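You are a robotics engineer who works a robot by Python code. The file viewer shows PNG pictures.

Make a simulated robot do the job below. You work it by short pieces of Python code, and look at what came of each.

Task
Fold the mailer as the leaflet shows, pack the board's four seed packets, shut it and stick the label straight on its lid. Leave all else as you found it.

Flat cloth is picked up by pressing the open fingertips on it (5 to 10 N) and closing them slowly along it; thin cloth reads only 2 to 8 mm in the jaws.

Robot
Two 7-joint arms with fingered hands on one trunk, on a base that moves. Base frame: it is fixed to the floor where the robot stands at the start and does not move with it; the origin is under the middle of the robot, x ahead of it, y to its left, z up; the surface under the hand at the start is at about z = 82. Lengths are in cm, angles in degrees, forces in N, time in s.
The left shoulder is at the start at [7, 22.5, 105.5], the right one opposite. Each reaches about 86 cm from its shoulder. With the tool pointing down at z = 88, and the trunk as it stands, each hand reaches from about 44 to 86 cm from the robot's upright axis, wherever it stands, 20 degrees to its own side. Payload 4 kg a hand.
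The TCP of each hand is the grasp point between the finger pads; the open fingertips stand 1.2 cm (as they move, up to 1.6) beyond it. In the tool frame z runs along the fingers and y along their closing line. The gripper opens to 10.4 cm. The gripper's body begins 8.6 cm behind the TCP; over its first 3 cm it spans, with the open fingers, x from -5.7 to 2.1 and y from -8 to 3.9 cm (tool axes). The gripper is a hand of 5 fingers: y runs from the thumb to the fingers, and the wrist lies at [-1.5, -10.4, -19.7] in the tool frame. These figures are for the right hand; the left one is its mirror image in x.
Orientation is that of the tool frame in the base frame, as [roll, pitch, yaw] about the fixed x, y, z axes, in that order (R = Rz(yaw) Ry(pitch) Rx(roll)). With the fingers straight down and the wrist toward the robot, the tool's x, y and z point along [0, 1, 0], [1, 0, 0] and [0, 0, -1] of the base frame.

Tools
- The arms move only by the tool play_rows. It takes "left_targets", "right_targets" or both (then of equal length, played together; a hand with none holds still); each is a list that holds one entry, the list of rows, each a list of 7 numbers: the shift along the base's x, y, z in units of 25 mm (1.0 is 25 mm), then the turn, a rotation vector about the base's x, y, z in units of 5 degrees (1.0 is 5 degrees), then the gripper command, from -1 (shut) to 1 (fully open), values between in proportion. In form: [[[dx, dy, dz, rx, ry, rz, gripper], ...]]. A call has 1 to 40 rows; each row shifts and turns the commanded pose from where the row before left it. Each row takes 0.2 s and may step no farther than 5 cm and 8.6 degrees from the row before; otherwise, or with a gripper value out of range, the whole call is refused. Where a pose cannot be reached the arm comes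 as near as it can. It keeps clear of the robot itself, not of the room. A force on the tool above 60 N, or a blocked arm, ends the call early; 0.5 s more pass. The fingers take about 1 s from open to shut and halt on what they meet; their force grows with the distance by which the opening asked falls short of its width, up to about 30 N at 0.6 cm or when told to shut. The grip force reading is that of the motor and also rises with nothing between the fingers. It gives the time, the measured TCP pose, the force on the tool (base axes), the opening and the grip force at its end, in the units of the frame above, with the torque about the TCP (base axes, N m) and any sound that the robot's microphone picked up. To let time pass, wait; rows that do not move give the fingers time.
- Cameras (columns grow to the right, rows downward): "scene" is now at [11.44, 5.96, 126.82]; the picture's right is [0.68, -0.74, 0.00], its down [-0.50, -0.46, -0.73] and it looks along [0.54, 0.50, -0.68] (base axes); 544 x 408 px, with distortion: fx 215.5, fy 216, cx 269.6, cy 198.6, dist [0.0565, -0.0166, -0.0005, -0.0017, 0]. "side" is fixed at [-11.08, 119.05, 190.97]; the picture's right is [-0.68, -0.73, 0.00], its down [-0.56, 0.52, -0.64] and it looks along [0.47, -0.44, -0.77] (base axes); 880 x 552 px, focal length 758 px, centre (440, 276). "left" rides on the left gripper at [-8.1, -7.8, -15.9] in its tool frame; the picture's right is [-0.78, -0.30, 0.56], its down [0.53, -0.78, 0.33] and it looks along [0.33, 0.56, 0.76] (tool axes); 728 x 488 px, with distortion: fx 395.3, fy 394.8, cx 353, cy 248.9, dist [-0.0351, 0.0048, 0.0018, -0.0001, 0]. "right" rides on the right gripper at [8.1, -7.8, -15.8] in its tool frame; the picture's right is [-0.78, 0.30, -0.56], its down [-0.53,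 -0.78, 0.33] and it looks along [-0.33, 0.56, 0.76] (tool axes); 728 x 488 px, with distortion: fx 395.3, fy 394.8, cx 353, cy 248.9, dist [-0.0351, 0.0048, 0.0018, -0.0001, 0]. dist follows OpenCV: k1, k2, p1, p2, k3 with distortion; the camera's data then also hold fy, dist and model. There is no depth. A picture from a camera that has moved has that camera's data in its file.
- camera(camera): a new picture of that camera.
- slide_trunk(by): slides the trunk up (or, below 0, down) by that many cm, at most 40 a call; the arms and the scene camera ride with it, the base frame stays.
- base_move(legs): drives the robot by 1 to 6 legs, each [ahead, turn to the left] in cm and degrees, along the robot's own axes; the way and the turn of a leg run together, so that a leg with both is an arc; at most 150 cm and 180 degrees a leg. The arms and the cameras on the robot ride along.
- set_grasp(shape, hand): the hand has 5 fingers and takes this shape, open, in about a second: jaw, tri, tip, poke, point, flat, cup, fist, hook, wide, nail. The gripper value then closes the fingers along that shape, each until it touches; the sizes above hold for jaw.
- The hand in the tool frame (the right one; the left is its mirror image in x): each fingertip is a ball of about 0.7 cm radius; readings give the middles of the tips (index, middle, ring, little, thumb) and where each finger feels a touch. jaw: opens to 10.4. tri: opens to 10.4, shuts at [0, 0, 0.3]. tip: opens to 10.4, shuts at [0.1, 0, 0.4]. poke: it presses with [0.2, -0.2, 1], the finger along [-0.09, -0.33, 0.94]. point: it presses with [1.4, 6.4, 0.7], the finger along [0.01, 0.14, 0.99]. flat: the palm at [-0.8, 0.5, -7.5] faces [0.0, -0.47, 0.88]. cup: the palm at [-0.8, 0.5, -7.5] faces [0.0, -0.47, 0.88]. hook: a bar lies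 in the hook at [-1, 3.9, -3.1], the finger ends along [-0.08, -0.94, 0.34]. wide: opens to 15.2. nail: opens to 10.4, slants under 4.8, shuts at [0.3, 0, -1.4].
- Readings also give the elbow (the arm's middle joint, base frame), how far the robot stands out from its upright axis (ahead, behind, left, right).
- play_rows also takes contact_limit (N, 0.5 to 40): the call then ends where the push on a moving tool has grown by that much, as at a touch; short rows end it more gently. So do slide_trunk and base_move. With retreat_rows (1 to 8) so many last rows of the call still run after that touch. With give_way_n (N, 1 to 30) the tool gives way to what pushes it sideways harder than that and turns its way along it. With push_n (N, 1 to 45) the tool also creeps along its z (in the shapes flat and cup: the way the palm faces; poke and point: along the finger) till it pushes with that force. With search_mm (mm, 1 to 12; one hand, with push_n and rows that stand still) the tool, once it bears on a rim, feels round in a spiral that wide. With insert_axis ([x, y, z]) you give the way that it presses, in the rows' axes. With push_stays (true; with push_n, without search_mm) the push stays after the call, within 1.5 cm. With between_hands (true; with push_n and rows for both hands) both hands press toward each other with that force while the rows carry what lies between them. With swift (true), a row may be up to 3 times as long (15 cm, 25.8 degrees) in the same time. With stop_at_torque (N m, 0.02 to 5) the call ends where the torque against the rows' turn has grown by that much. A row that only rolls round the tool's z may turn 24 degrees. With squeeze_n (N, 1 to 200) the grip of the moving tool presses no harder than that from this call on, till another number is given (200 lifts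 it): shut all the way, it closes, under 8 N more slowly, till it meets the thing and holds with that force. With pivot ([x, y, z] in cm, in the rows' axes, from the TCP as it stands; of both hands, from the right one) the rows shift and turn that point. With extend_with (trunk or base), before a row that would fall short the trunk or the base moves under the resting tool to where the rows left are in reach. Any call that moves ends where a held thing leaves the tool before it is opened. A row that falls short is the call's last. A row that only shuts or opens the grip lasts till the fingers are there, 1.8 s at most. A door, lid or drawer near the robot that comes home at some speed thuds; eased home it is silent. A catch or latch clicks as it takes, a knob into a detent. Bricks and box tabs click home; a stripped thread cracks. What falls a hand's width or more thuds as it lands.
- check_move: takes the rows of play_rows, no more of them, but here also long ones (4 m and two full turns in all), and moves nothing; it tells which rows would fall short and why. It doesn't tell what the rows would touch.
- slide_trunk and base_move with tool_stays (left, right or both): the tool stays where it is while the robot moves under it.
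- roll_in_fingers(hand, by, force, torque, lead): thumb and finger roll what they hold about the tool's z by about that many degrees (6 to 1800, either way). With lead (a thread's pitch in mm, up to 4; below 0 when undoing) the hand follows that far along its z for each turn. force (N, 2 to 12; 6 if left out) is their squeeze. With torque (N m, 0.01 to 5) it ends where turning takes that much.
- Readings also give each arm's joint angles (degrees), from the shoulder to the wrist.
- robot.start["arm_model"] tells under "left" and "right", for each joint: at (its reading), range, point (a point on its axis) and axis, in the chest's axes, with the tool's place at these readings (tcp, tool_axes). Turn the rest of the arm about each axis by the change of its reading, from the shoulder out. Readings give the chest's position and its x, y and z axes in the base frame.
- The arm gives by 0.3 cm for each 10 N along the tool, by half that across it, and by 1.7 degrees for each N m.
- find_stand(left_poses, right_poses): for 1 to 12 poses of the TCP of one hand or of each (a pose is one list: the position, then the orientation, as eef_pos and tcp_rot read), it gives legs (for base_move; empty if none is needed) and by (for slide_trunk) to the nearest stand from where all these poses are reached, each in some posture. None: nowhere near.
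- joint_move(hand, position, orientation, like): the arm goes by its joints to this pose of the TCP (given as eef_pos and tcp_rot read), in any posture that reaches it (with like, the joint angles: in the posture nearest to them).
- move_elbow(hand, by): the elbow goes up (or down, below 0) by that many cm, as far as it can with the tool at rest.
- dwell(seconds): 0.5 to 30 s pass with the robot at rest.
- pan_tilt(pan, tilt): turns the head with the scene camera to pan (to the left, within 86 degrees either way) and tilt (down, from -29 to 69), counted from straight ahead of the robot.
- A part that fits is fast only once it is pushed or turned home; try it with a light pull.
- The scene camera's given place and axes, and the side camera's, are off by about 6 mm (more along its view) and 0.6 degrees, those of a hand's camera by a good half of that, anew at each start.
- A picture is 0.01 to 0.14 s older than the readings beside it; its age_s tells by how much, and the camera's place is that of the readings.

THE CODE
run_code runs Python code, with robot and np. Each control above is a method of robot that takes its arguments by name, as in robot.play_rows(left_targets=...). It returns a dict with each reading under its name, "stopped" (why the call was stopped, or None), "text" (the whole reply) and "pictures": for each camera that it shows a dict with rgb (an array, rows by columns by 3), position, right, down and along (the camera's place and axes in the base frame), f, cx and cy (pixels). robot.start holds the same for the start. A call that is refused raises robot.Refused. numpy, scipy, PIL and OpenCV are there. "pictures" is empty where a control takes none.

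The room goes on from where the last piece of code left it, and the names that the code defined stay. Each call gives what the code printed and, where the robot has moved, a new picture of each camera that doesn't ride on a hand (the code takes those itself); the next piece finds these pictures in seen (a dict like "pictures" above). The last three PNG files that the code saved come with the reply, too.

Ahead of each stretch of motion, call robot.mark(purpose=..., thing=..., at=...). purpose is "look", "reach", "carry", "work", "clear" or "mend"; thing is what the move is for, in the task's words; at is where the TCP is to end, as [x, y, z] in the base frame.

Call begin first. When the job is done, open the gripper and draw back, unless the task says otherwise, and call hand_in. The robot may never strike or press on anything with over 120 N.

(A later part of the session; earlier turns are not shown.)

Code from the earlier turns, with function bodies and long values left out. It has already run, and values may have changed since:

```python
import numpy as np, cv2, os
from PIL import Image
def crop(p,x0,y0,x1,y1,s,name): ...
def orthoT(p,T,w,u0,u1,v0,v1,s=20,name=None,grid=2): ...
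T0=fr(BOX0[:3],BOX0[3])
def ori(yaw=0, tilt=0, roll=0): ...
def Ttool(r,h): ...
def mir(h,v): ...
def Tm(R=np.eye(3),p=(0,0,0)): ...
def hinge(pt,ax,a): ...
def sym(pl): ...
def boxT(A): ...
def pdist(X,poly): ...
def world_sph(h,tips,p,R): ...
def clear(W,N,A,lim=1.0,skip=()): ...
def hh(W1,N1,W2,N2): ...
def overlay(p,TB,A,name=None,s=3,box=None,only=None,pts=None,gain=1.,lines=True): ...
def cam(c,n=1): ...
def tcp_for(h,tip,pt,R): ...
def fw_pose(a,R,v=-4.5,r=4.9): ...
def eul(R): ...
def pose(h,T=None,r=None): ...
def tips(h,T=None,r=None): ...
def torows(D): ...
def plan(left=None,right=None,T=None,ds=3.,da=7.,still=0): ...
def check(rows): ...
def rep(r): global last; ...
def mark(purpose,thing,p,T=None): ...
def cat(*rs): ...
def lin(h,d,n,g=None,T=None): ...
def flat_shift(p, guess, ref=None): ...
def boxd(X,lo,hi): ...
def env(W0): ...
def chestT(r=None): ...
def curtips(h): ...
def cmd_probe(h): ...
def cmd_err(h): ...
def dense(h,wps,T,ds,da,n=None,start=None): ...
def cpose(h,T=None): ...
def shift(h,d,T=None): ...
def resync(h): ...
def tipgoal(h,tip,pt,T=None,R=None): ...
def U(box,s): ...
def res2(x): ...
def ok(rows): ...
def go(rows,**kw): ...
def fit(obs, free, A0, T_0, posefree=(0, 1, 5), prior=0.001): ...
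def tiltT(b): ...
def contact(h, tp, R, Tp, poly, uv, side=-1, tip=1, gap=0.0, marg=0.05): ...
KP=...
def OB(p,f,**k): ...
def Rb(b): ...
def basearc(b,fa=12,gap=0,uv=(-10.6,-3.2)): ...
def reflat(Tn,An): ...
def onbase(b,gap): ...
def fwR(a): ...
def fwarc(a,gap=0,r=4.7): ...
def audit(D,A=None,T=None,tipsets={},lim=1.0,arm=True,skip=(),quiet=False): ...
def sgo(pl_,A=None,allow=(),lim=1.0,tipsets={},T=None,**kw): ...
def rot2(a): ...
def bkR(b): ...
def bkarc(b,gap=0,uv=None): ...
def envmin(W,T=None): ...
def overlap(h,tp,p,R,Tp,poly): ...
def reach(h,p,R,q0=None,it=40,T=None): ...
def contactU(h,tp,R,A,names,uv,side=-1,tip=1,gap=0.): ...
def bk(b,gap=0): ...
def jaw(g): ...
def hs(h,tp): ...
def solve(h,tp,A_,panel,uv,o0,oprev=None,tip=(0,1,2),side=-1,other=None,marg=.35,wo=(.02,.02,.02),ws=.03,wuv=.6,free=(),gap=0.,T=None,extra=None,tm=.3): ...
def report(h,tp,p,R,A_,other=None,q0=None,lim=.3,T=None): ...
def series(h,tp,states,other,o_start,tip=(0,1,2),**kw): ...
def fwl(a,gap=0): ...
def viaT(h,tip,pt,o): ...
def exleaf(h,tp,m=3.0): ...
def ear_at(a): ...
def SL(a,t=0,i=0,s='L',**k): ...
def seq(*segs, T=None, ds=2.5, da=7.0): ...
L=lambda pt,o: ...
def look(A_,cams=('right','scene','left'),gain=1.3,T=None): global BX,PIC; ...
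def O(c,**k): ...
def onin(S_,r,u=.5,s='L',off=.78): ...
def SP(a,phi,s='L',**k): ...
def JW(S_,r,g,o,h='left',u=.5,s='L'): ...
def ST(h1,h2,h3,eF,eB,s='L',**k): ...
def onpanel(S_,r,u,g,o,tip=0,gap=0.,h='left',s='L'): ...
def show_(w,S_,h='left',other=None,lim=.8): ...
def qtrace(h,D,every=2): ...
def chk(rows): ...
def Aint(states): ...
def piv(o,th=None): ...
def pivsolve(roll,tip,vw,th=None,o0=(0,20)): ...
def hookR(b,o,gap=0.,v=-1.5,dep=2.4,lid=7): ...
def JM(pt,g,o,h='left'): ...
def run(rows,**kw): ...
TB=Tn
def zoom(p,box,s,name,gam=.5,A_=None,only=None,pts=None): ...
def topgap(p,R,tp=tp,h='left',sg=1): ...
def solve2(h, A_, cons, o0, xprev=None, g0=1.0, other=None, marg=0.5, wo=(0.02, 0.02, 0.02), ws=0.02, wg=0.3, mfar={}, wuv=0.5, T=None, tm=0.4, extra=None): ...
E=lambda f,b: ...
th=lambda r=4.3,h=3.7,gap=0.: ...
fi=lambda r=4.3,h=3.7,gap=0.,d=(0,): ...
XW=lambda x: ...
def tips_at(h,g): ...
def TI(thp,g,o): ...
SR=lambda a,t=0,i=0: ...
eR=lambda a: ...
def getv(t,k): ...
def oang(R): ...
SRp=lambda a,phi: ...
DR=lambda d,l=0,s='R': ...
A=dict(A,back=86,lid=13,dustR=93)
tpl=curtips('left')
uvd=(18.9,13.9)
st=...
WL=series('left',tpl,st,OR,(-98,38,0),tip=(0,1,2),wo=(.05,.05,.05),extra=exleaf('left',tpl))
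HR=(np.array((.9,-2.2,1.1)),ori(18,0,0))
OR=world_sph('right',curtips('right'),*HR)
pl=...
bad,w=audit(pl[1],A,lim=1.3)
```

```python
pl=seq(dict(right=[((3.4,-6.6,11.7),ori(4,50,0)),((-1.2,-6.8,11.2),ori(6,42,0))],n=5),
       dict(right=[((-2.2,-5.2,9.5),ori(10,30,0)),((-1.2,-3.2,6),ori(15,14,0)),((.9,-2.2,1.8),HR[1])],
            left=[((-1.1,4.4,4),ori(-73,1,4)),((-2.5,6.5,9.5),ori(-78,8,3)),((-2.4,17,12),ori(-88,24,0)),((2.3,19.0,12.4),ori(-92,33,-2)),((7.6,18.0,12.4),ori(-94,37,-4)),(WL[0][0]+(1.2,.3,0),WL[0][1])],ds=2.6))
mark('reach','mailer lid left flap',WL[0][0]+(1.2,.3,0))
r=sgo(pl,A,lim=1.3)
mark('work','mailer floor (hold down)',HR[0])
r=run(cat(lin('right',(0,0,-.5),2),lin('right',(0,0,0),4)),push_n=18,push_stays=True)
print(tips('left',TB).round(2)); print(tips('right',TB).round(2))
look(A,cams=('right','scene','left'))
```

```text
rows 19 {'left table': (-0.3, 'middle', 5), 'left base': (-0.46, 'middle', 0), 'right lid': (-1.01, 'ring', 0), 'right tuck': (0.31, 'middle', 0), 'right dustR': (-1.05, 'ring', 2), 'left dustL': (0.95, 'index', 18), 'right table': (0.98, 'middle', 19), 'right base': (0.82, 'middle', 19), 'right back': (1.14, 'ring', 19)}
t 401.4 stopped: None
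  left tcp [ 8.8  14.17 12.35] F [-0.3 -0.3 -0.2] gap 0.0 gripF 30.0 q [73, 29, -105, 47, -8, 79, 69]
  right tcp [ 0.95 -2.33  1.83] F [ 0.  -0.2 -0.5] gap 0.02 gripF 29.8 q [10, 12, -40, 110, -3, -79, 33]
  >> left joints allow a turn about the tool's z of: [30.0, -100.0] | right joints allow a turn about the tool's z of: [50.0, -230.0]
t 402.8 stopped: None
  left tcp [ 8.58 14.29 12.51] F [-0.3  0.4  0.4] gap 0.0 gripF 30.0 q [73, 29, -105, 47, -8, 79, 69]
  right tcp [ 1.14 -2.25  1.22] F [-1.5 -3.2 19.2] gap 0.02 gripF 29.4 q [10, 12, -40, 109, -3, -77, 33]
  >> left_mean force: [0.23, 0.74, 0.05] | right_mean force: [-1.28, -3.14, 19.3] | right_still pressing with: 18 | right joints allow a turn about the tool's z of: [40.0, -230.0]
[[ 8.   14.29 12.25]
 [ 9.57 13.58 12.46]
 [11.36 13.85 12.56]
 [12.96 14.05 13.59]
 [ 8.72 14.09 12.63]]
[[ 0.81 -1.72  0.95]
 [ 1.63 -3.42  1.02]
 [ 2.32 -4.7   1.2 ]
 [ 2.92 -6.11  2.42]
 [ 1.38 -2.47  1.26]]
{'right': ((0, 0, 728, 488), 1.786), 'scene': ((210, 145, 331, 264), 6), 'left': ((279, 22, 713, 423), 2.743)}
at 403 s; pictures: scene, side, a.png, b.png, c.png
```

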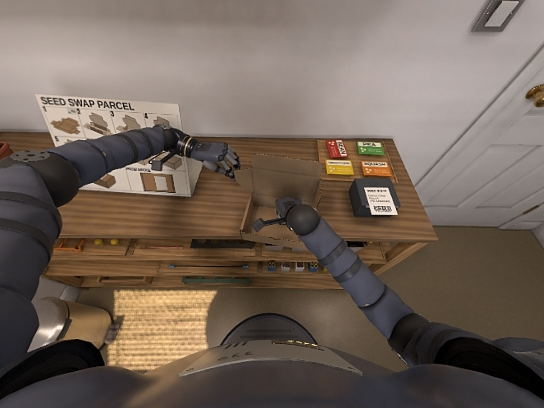

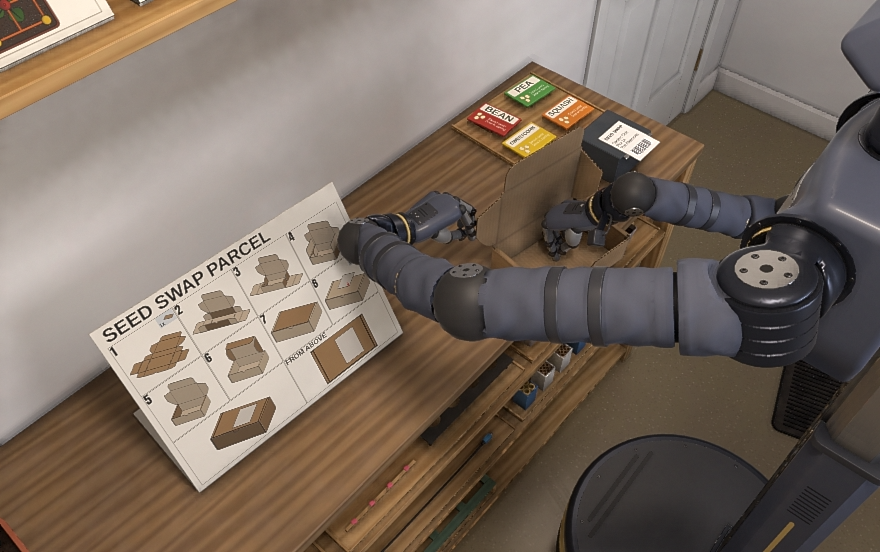

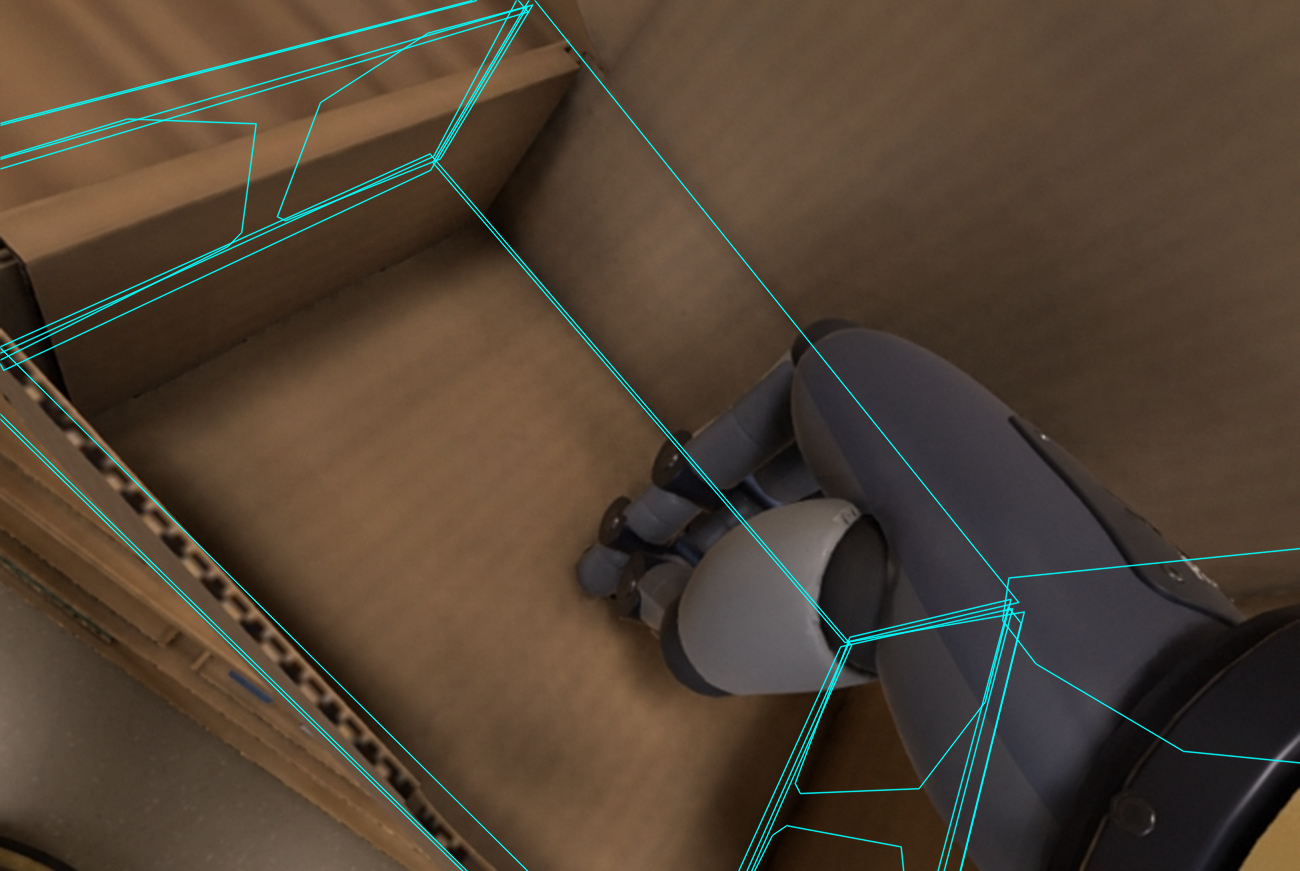

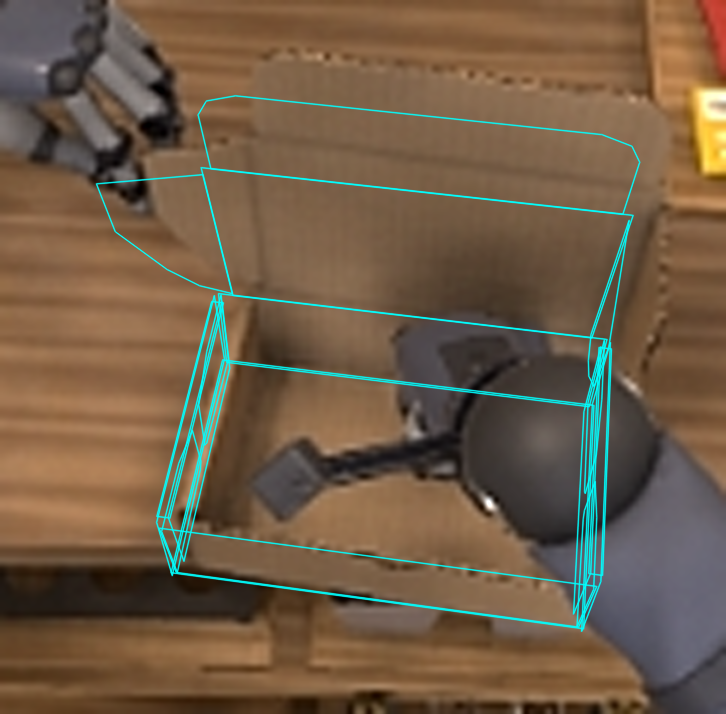

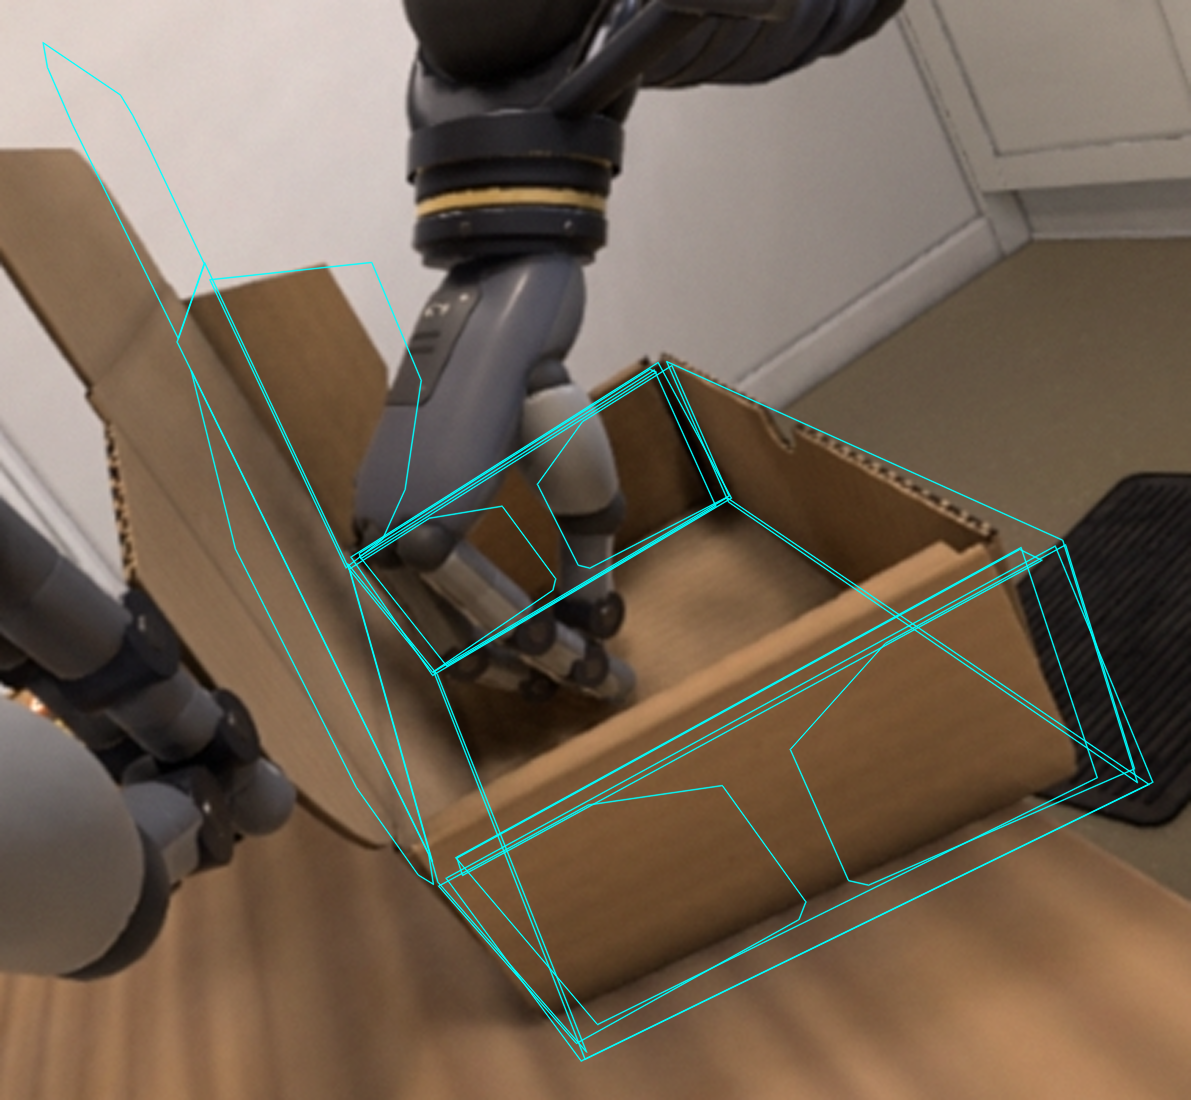

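```python
KP['outLF']=('sideL',(-6.76,10.85)); KP['outLB']=('sideL',(6.76,10.85))
obs=O('left',dustR=(326,265),lidR=(182,299),lidL=(88,395),fwR=(663,353),fwL=(995,530),outLF=(1077,765),outLB=(556,1017))+O('scene',dustL=(146,153),lidL=(250,139),fwL=(180,521))+O('right',slotLB=(418,248),slotLF=(190,368))
TB1,A1=fit(obs,['lid','dustR','front'],dict(A,lid=5),TB,prior=.02)
for c,n in zip(('right','scene','left'),'abc'): overlay(PIC[c],TB1,A1,n+'.png',gain=1.3,box=BX[c][0],s=BX[c][1])
```

```text
pose [ 0.01 -1.6   0.    0.    0.   -1.94] {'lid': 4.0, 'dustR': 96.7, 'front': 86.4} res [0.4 5.4 1.2 0.5 0.6 3.3 3.1 0.4 1.2 1.6 1.  3.8]
at 403 s; pictures: a.png, b.png, c.png
```

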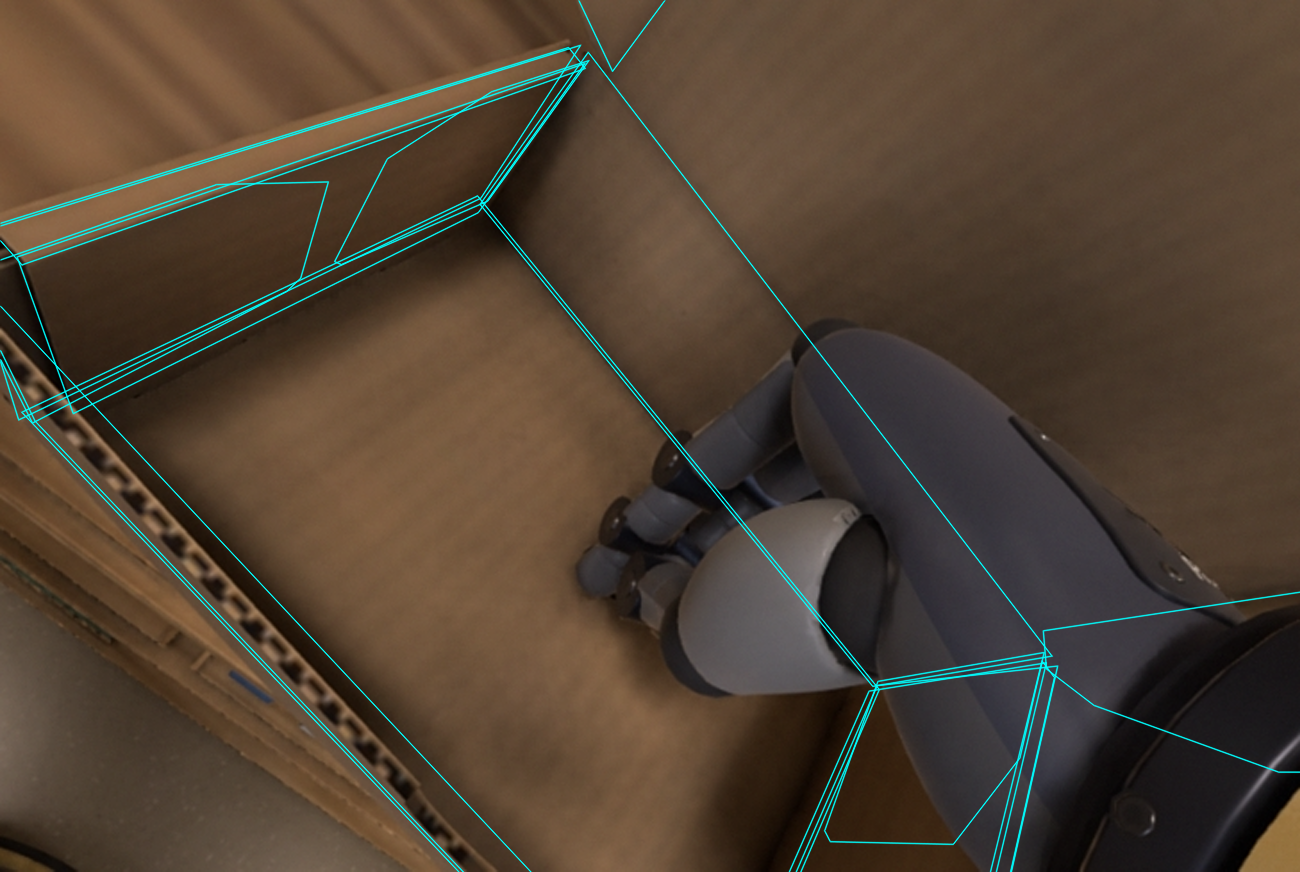

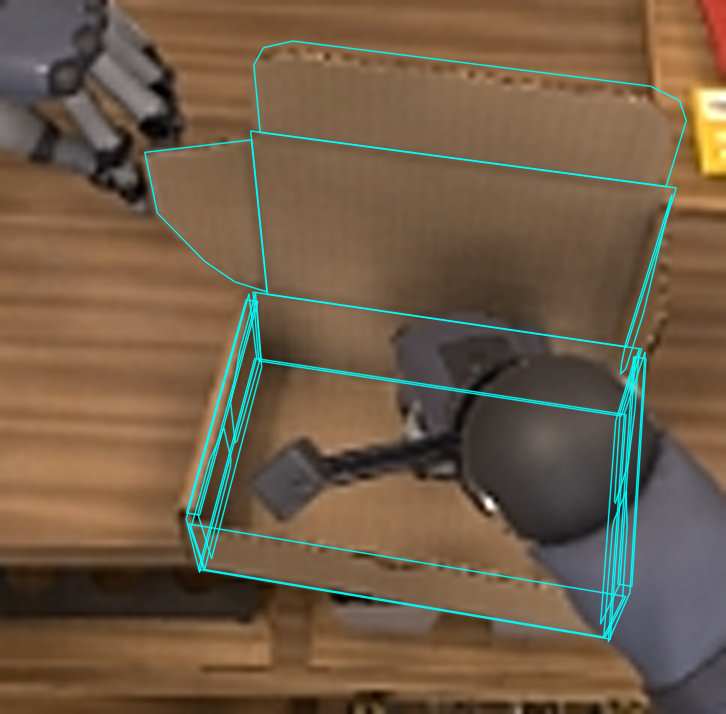

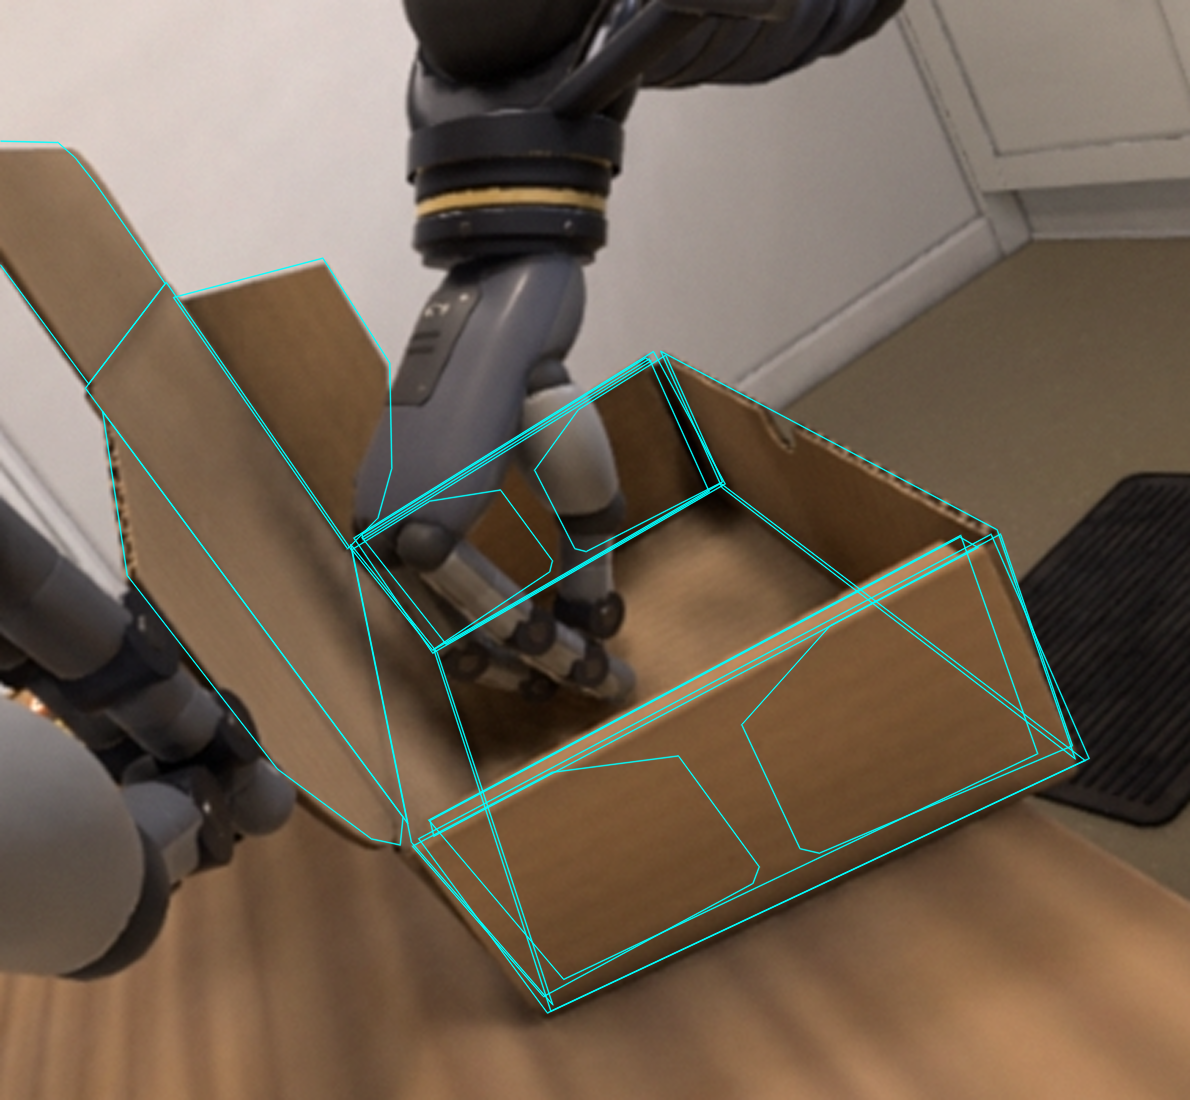

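```python
TB=TB1@Tm(np.eye(3),np.array([0,.12,0])); A=dict(A,lid=4,dustR=96,front=86)
OR=world_sph('right',curtips('right'),*pose('right',TB)); print(pose('right',TB)[0].round(2),tips('left',TB).round(2).tolist())
for l in(8,12,16,20,24): print(l,clear(*OR,DR(96,l),1).get('lid'))
uvd=(18.9,13.9)
st=[(DR(0,0,'L'),'dustL',uvd,(-98,38,0)),(DR(14,10,'L'),'dustL',uvd,(-98,38,0)),(DR(40,17,'L'),'dustL',uvd,(-96,40,0)),(DR(78,14,'L'),'dustL',uvd,(-84,46,0)),(DR(112,10,'L'),'dustL',uvd,(-60,50,0)),(DR(140,3,'L'),'dustL',uvd,(-43,50,0)),(DR(163,-3,'L'),'dustL',uvd,(-30,50,0))]
WL=series('left',tpl,st,OR,(-98,38,0),tip=(0,1,2),wo=(.05,.05,.05),extra=exleaf('left',tpl))
for p,R in WL: print((mir('left',tpl)@R.T+p).round(1).tolist())
```

```text
[ 1.15 -0.73  1.22] [[7.45, 16.03, 12.25], [9.04, 15.38, 12.46], [10.82, 15.71, 12.56], [12.41, 15.97, 13.59], [8.17, 15.86, 12.63]]
8 (0.45, 'palm')
12 (0.26, 'palm')
16 (0.06, 'palm')
20 (-0.15, 'palm')
24 (-0.36, 'palm')
{'dustL': 0} ori [-86.  34. -10.] cost 0.51   tcp [ 8.5 13.9 12.4] {'dustL': (0.01, 'index')} {} hh 12.2 [68, 31, -90, 53, -22, 71, 85] 
{'dustL': 14} ori [-93.  37.  -5.] cost 0.10   tcp [ 6.4 14.  12.2] {'dustL': (-0.04, 'index')} {} hh 11.4 [63, 31, -81, 54, -28, 78, 79] 
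{'dustL': 40} ori [-95.  40.  -2.] cost 0.01   tcp [ 3.9 13.4 11.4] {'dustL': (-0.05, 'index')} {} hh 10.2 [58, 34, -76, 59, -30, 77, 76] 
{'dustL': 78} ori [-90.  51.  -2.] cost 0.22   tcp [ 1.4 11.9 11. ] {'dustL': (-0.08, 'middle')} {} hh 8.7 [47, 37, -70, 65, -24, 74, 72] 
{'dustL': 112} ori [-68.  58.  -1.] cost 0.44   tcp [ 0.8  9.  11.1] {'dustL': (-0.11, 'middle')} {} hh 6.6 [29, 43, -58, 86, -15, 47, 61] 
{'dustL': 140} ori [-49.  58.   1.] cost 0.29   tcp [ 2.   6.4 11.7] {'dustL': (-0.11, 'middle')} {} hh 3.8 [16, 40, -50, 100, -11, 21, 48] 
{'dustL': 163} ori [-31.  53.   1.] cost 0.19   tcp [ 4.2  4.6 12. ] {'dustL': (-0.09, 'middle')} {} hh 2.6 [5, 28, -40, 109, -14, -5, 38] 
[[7.9, 13.9, 12.3], [9.6, 13.4, 12.2], [11.3, 13.9, 12.1], [13.0, 14.3, 12.9], [8.7, 13.7, 12.5]]
[[5.8, 14.0, 12.0], [7.4, 13.3, 12.1], [9.2, 13.6, 12.2], [10.8, 13.8, 13.1], [6.6, 13.8, 12.3]]
[[3.3, 13.5, 11.2], [4.9, 12.7, 11.5], [6.7, 13.0, 11.6], [8.3, 13.2, 12.6], [4.1, 13.2, 11.6]]
[[0.7, 11.8, 10.8], [2.4, 11.3, 11.1], [4.2, 11.7, 11.1], [5.7, 12.3, 12.1], [1.5, 11.7, 11.2]]
[[0.3, 8.7, 10.9], [2.0, 8.9, 11.4], [3.4, 10.0, 11.4], [4.6, 11.2, 12.3], [1.0, 9.0, 11.3]]
[[1.7, 5.9, 11.5], [3.2, 6.6, 11.9], [4.2, 8.1, 12.0], [4.9, 9.6, 12.9], [2.2, 6.4, 11.9]]
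[[4.0, 4.1, 11.8], [5.3, 5.2, 12.2], [5.8, 7.0, 12.3], [6.0, 8.6, 13.3], [4.4, 4.7, 12.2]]
at 403 s; pictures: none, as the robot has not moved
```

```python
w=[((9.2,15.7,12.4),ori(-91,36,-5)),((9.0,14.0,12.3),ori(-90,36,-7))]+WL[1:5]
pl=plan(left=w,ds=1.05,da=5,still=1); print(qtrace('left',pl[1],3)); audit(pl[1],None)
mark('work','mailer lid left flap',w[-1][0])
r=go(pl[0],contact_limit=11); print(tips('left',TB).round(2))
look(DR(112,10,'L'),cams=('left','scene','right'))
```

```text
[[72, -103, -9, 79, 70], [71, -98, -14, 76, 76], [67, -93, -18, 76, 74], [61, -87, -18, 74, 70], [51, -80, -12, 66, 65], [40, -72, -7, 50, 57]]
rows 16 {}
t 408.7 stopped: None
  left tcp [ 0.6   9.15 11.12] F [-0.6  2.4  0.3] gap 0.0 gripF 29.5 q [48, 48, -88, 86, 14, 46, 40]
  right tcp [ 1.04 -0.46  0.99] F [ 1.8 -0.5 16.8] gap 0.02 gripF 29.7 q [10, 12, -40, 109, -4, -77, 33]
  >> left_touch: [-, [0.97, 2.39, 0.07], -, -, -] | right_still pressing with: 18 | left joints allow a turn about the tool's z of: [230.0, -150.0]
[[ 0.14  8.67 10.94]
 [ 1.8   9.   11.35]
 [ 3.25 10.08 11.37]
 [ 4.4  11.32 12.26]
 [ 0.9   9.08 11.29]]
{'left': ((188, 97, 672, 488), 2.686), 'scene': ((225, 146, 337, 266), 6), 'right': ((0, 0, 728, 488), 1.786)}
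at 409 s; pictures: scene, side, a.png, b.png, c.png
```

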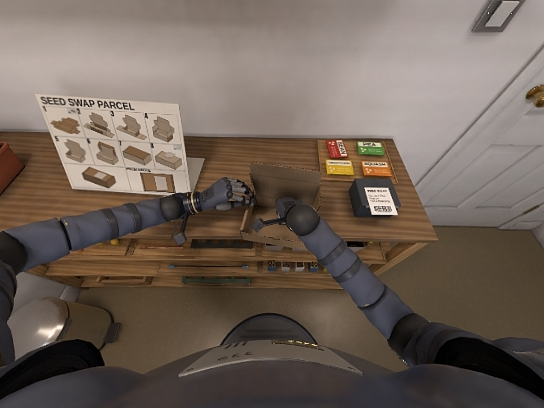

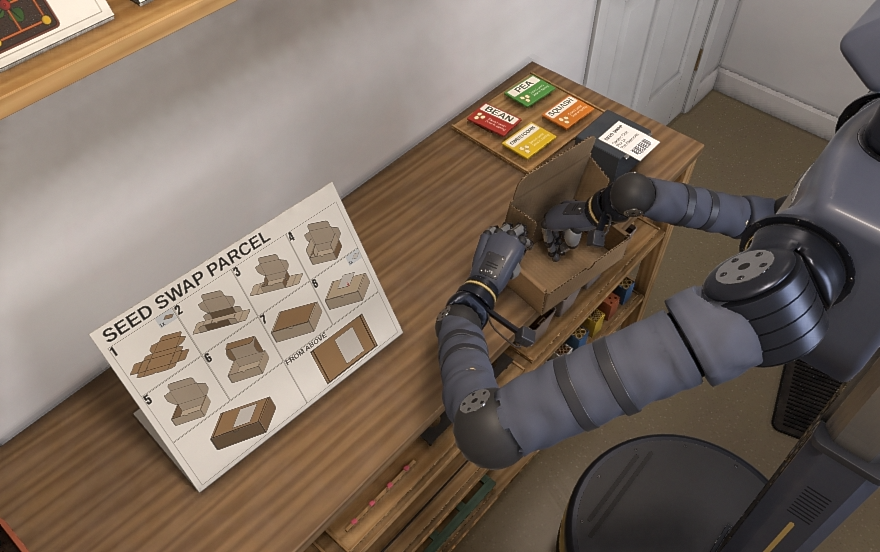

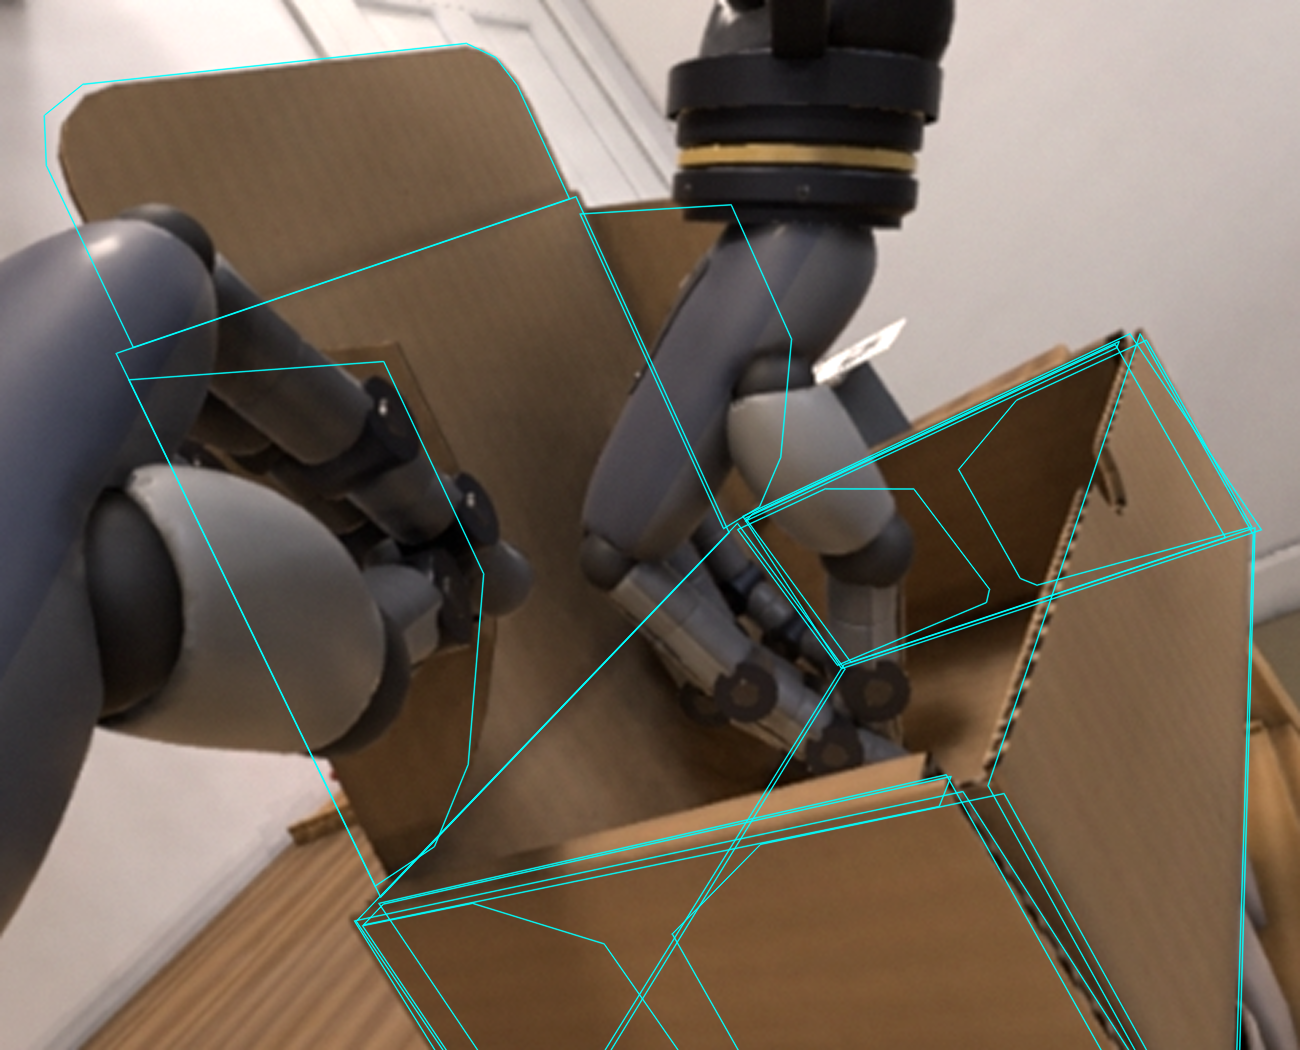

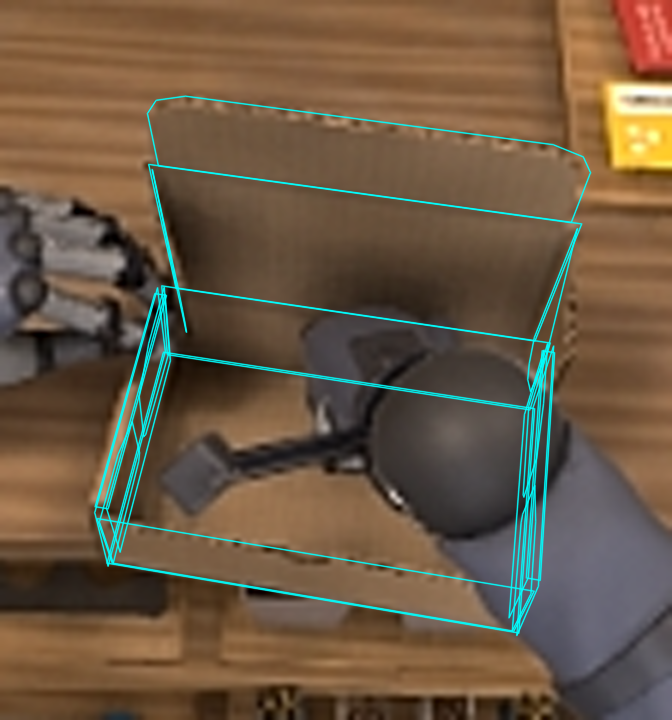

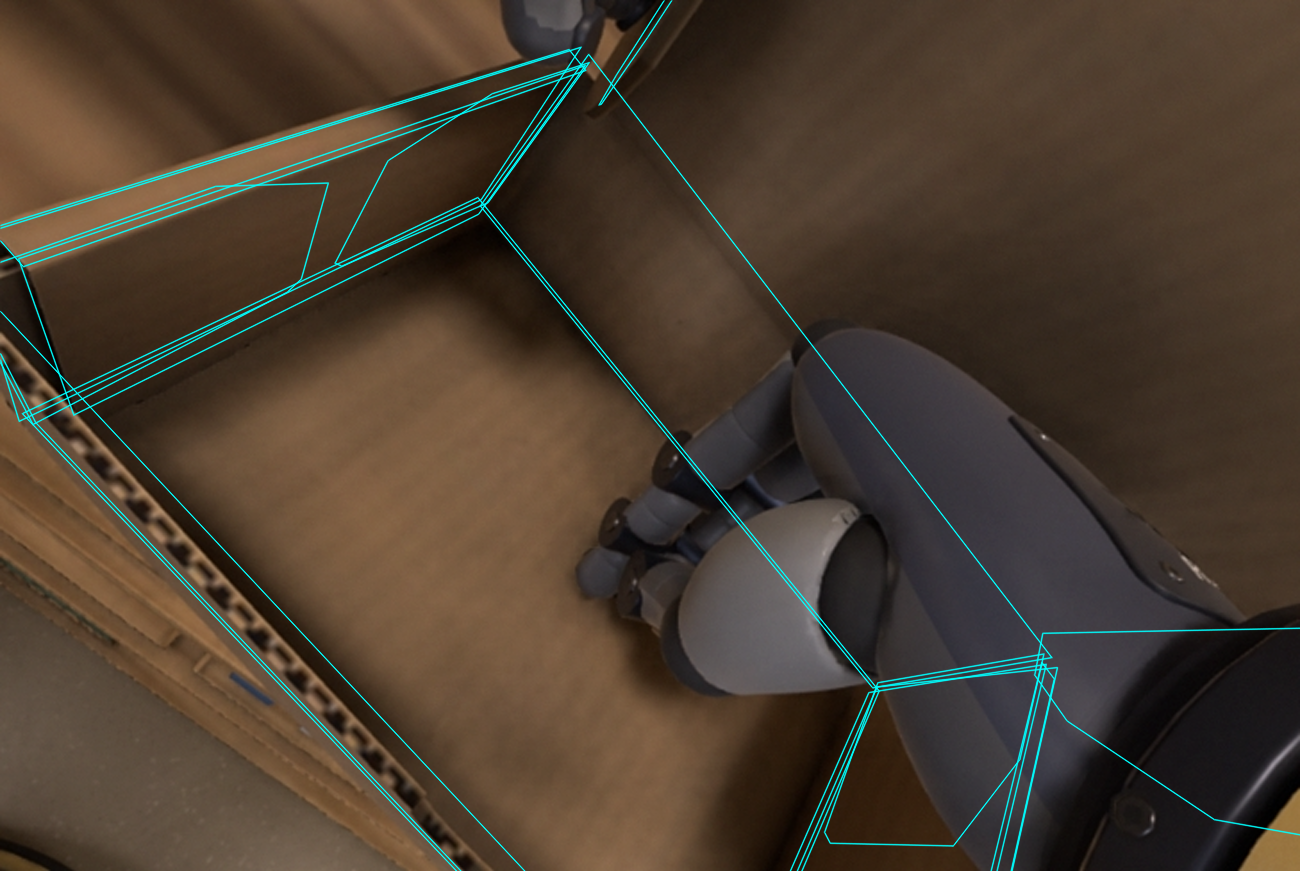

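```python
w=[WL[5],(WL[6][0]+(.1,.1,0),ori(-33,52,1))]
pl=plan(left=w,ds=.8,da=5.5,still=1); print(qtrace('left',pl[1],3)); bad,_=audit(pl[1],None); assert not bad
mark('work','mailer lid left flap',w[-1][0])
r=go(pl[0],contact_limit=9); print(tips('left',TB).round(2))
look(DR(163,-3,'L'),cams=('left','scene','right'))
```

```text
[[47, -86, 13, 46, 41], [34, -73, 20, 28, 27], [17, -54, 26, 9, 11]]
rows 8 {'hands': (2.6, "('cam', 'cam')", 8)}
t 412.2 stopped: None
  left tcp [ 4.41  4.71 11.86] F [-2.   0.3  0.4] gap 0.0 gripF 30.3 q [7, 29, -40, 108, 25, -5, 0]
  right tcp [ 1.05 -0.46  0.99] F [ 1.5 -0.4 17.3] gap 0.02 gripF 30.2 q [10, 12, -40, 109, -4, -77, 33]
  >> left_touch: [-, [1.16, 2.42, 0.04], [3.29, 0.83, 0.42], -, -] | right_still pressing with: 18 | left joints allow a turn about the tool's z of: [270.0, -40.0]
[[ 4.29  4.08 11.63]
 [ 5.49  5.25 12.06]
 [ 6.08  6.96 12.18]
 [ 6.38  8.55 13.2 ]
 [ 4.71  4.81 12.02]]
{'left': ((139, 18, 728, 488), 2.207), 'scene': ((225, 133, 338, 266), 6), 'right': ((0, 0, 728, 488), 1.786)}
at 412 s; pictures: scene, side, a.png, b.png, c.png
```

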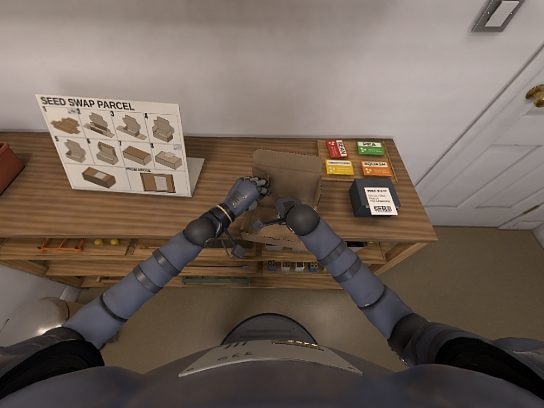

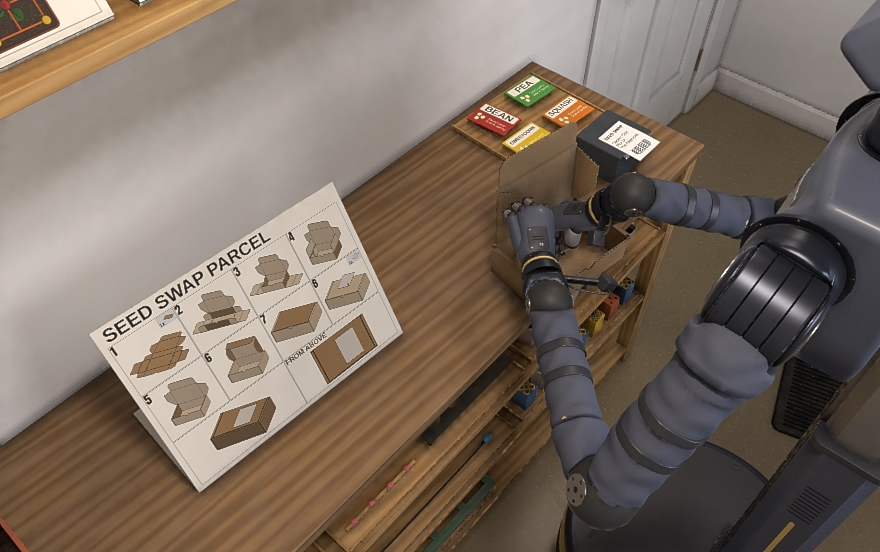

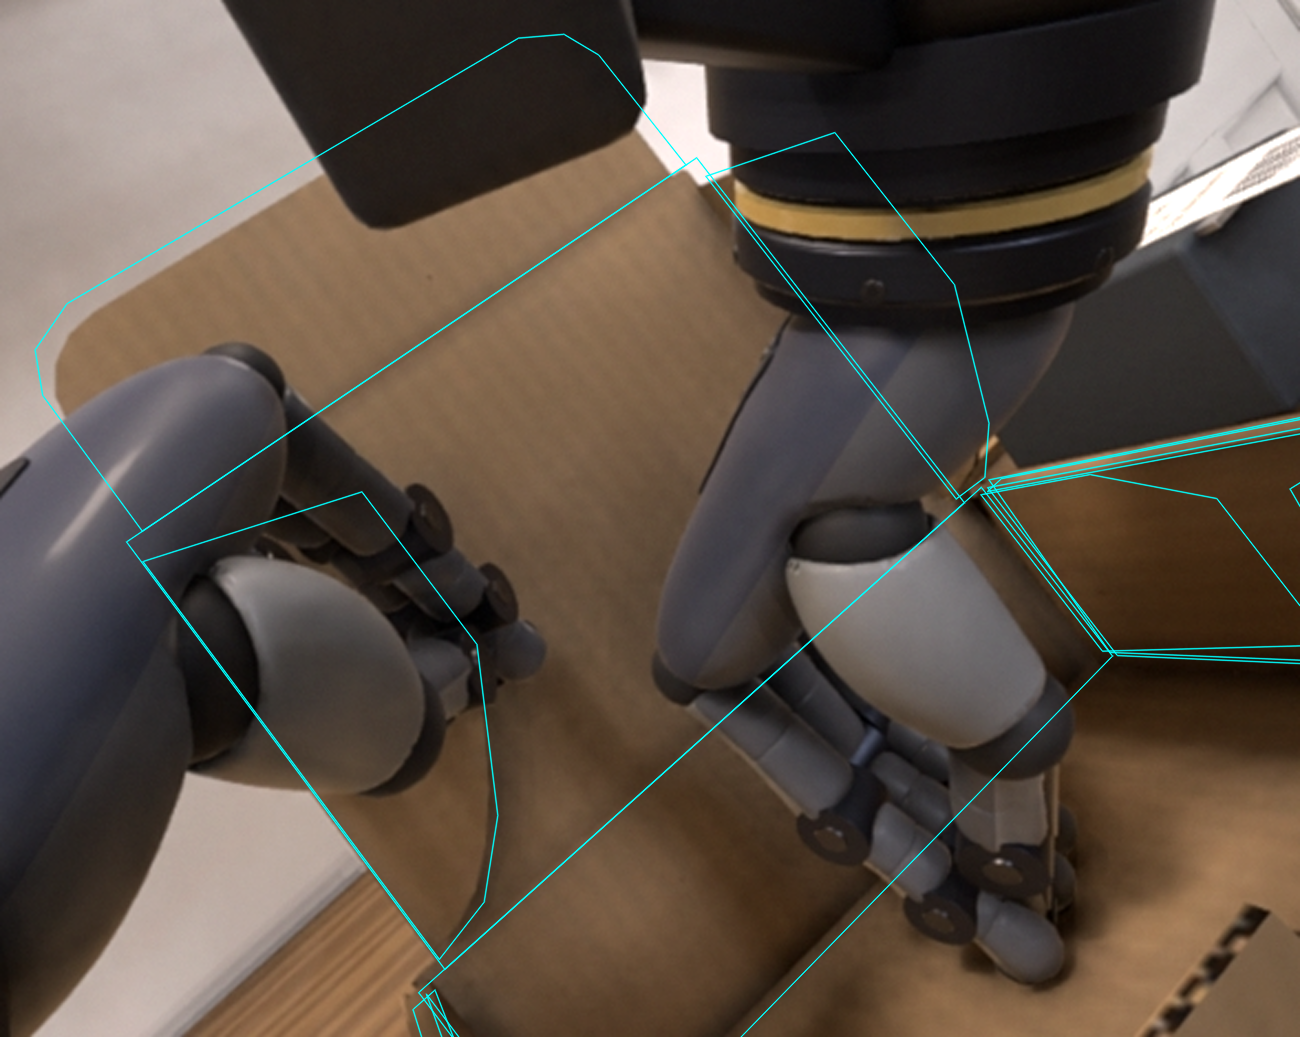

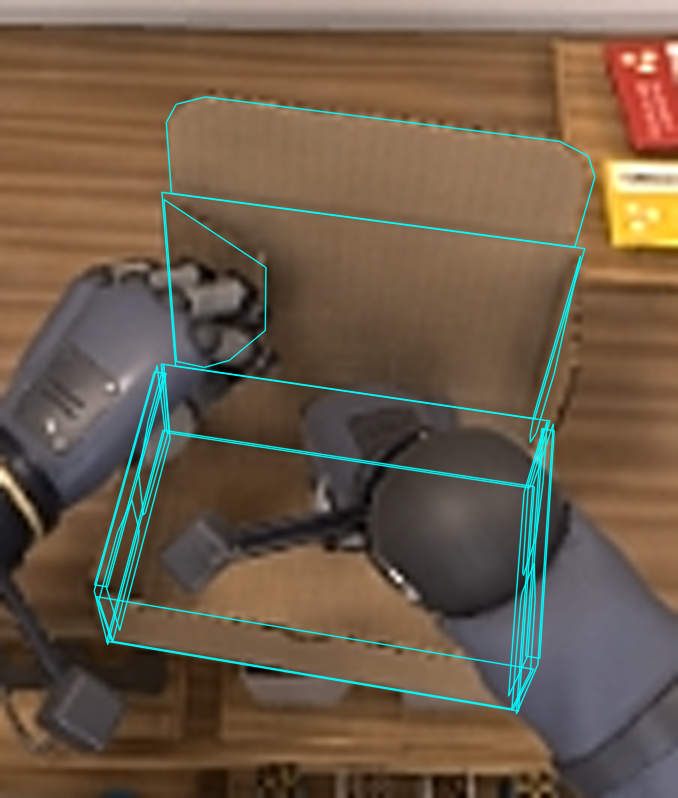

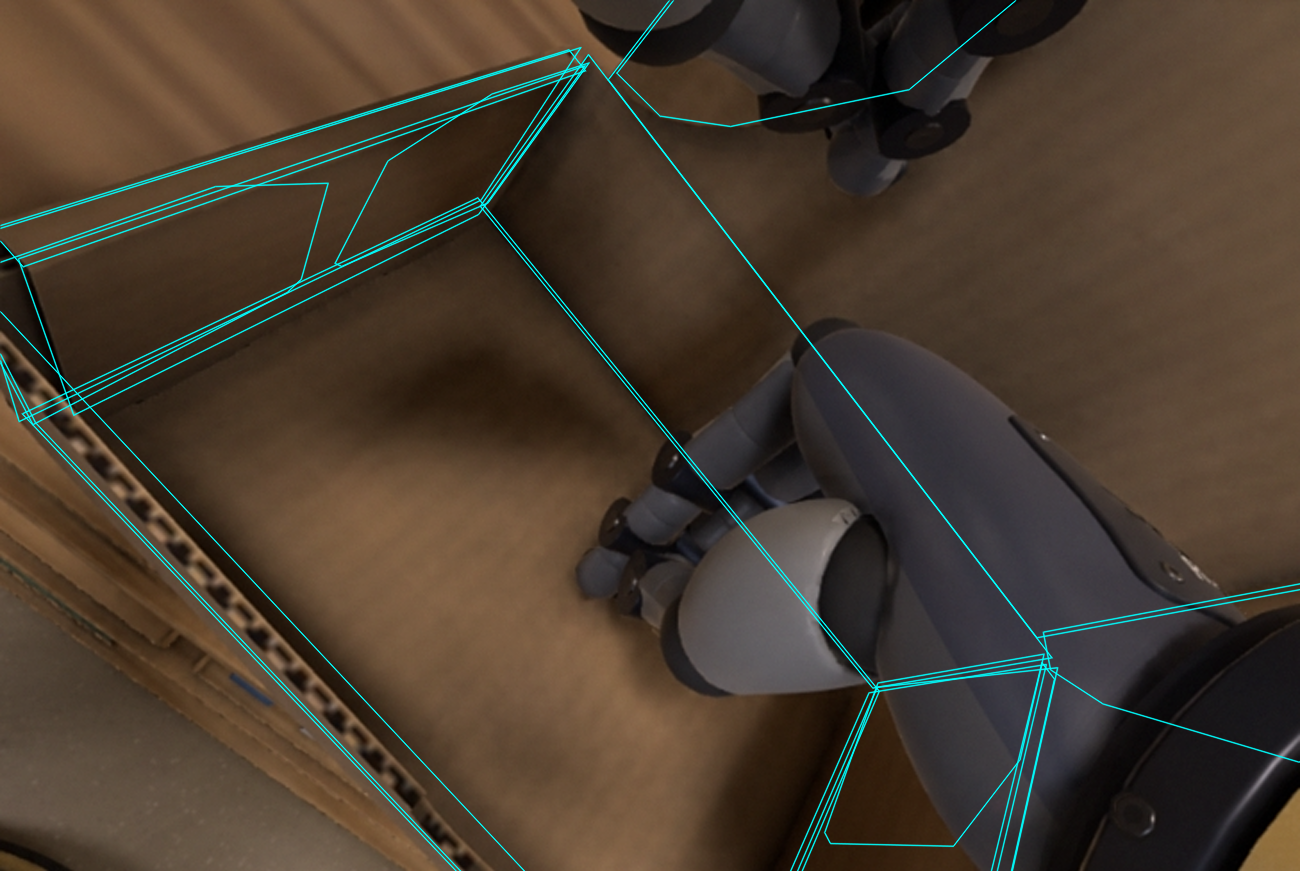

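```python
PS=cam('side',10); PC=cam('scene',10)
crop(PS,445,55,685,205,5.5,'a.png'); crop(PC,310,130,420,225,11,'b.png')
a=orthoT(PS,T0,2.0,6,34,-52,-16,s=22); b=orthoT(PC,T0,2.0,6,34,-52,-16,s=22); Image.fromarray(np.hstack([a,b]).astype(np.uint8)).save('c.png')
```

```text
at 412 s; pictures: a.png, b.png, c.png
```

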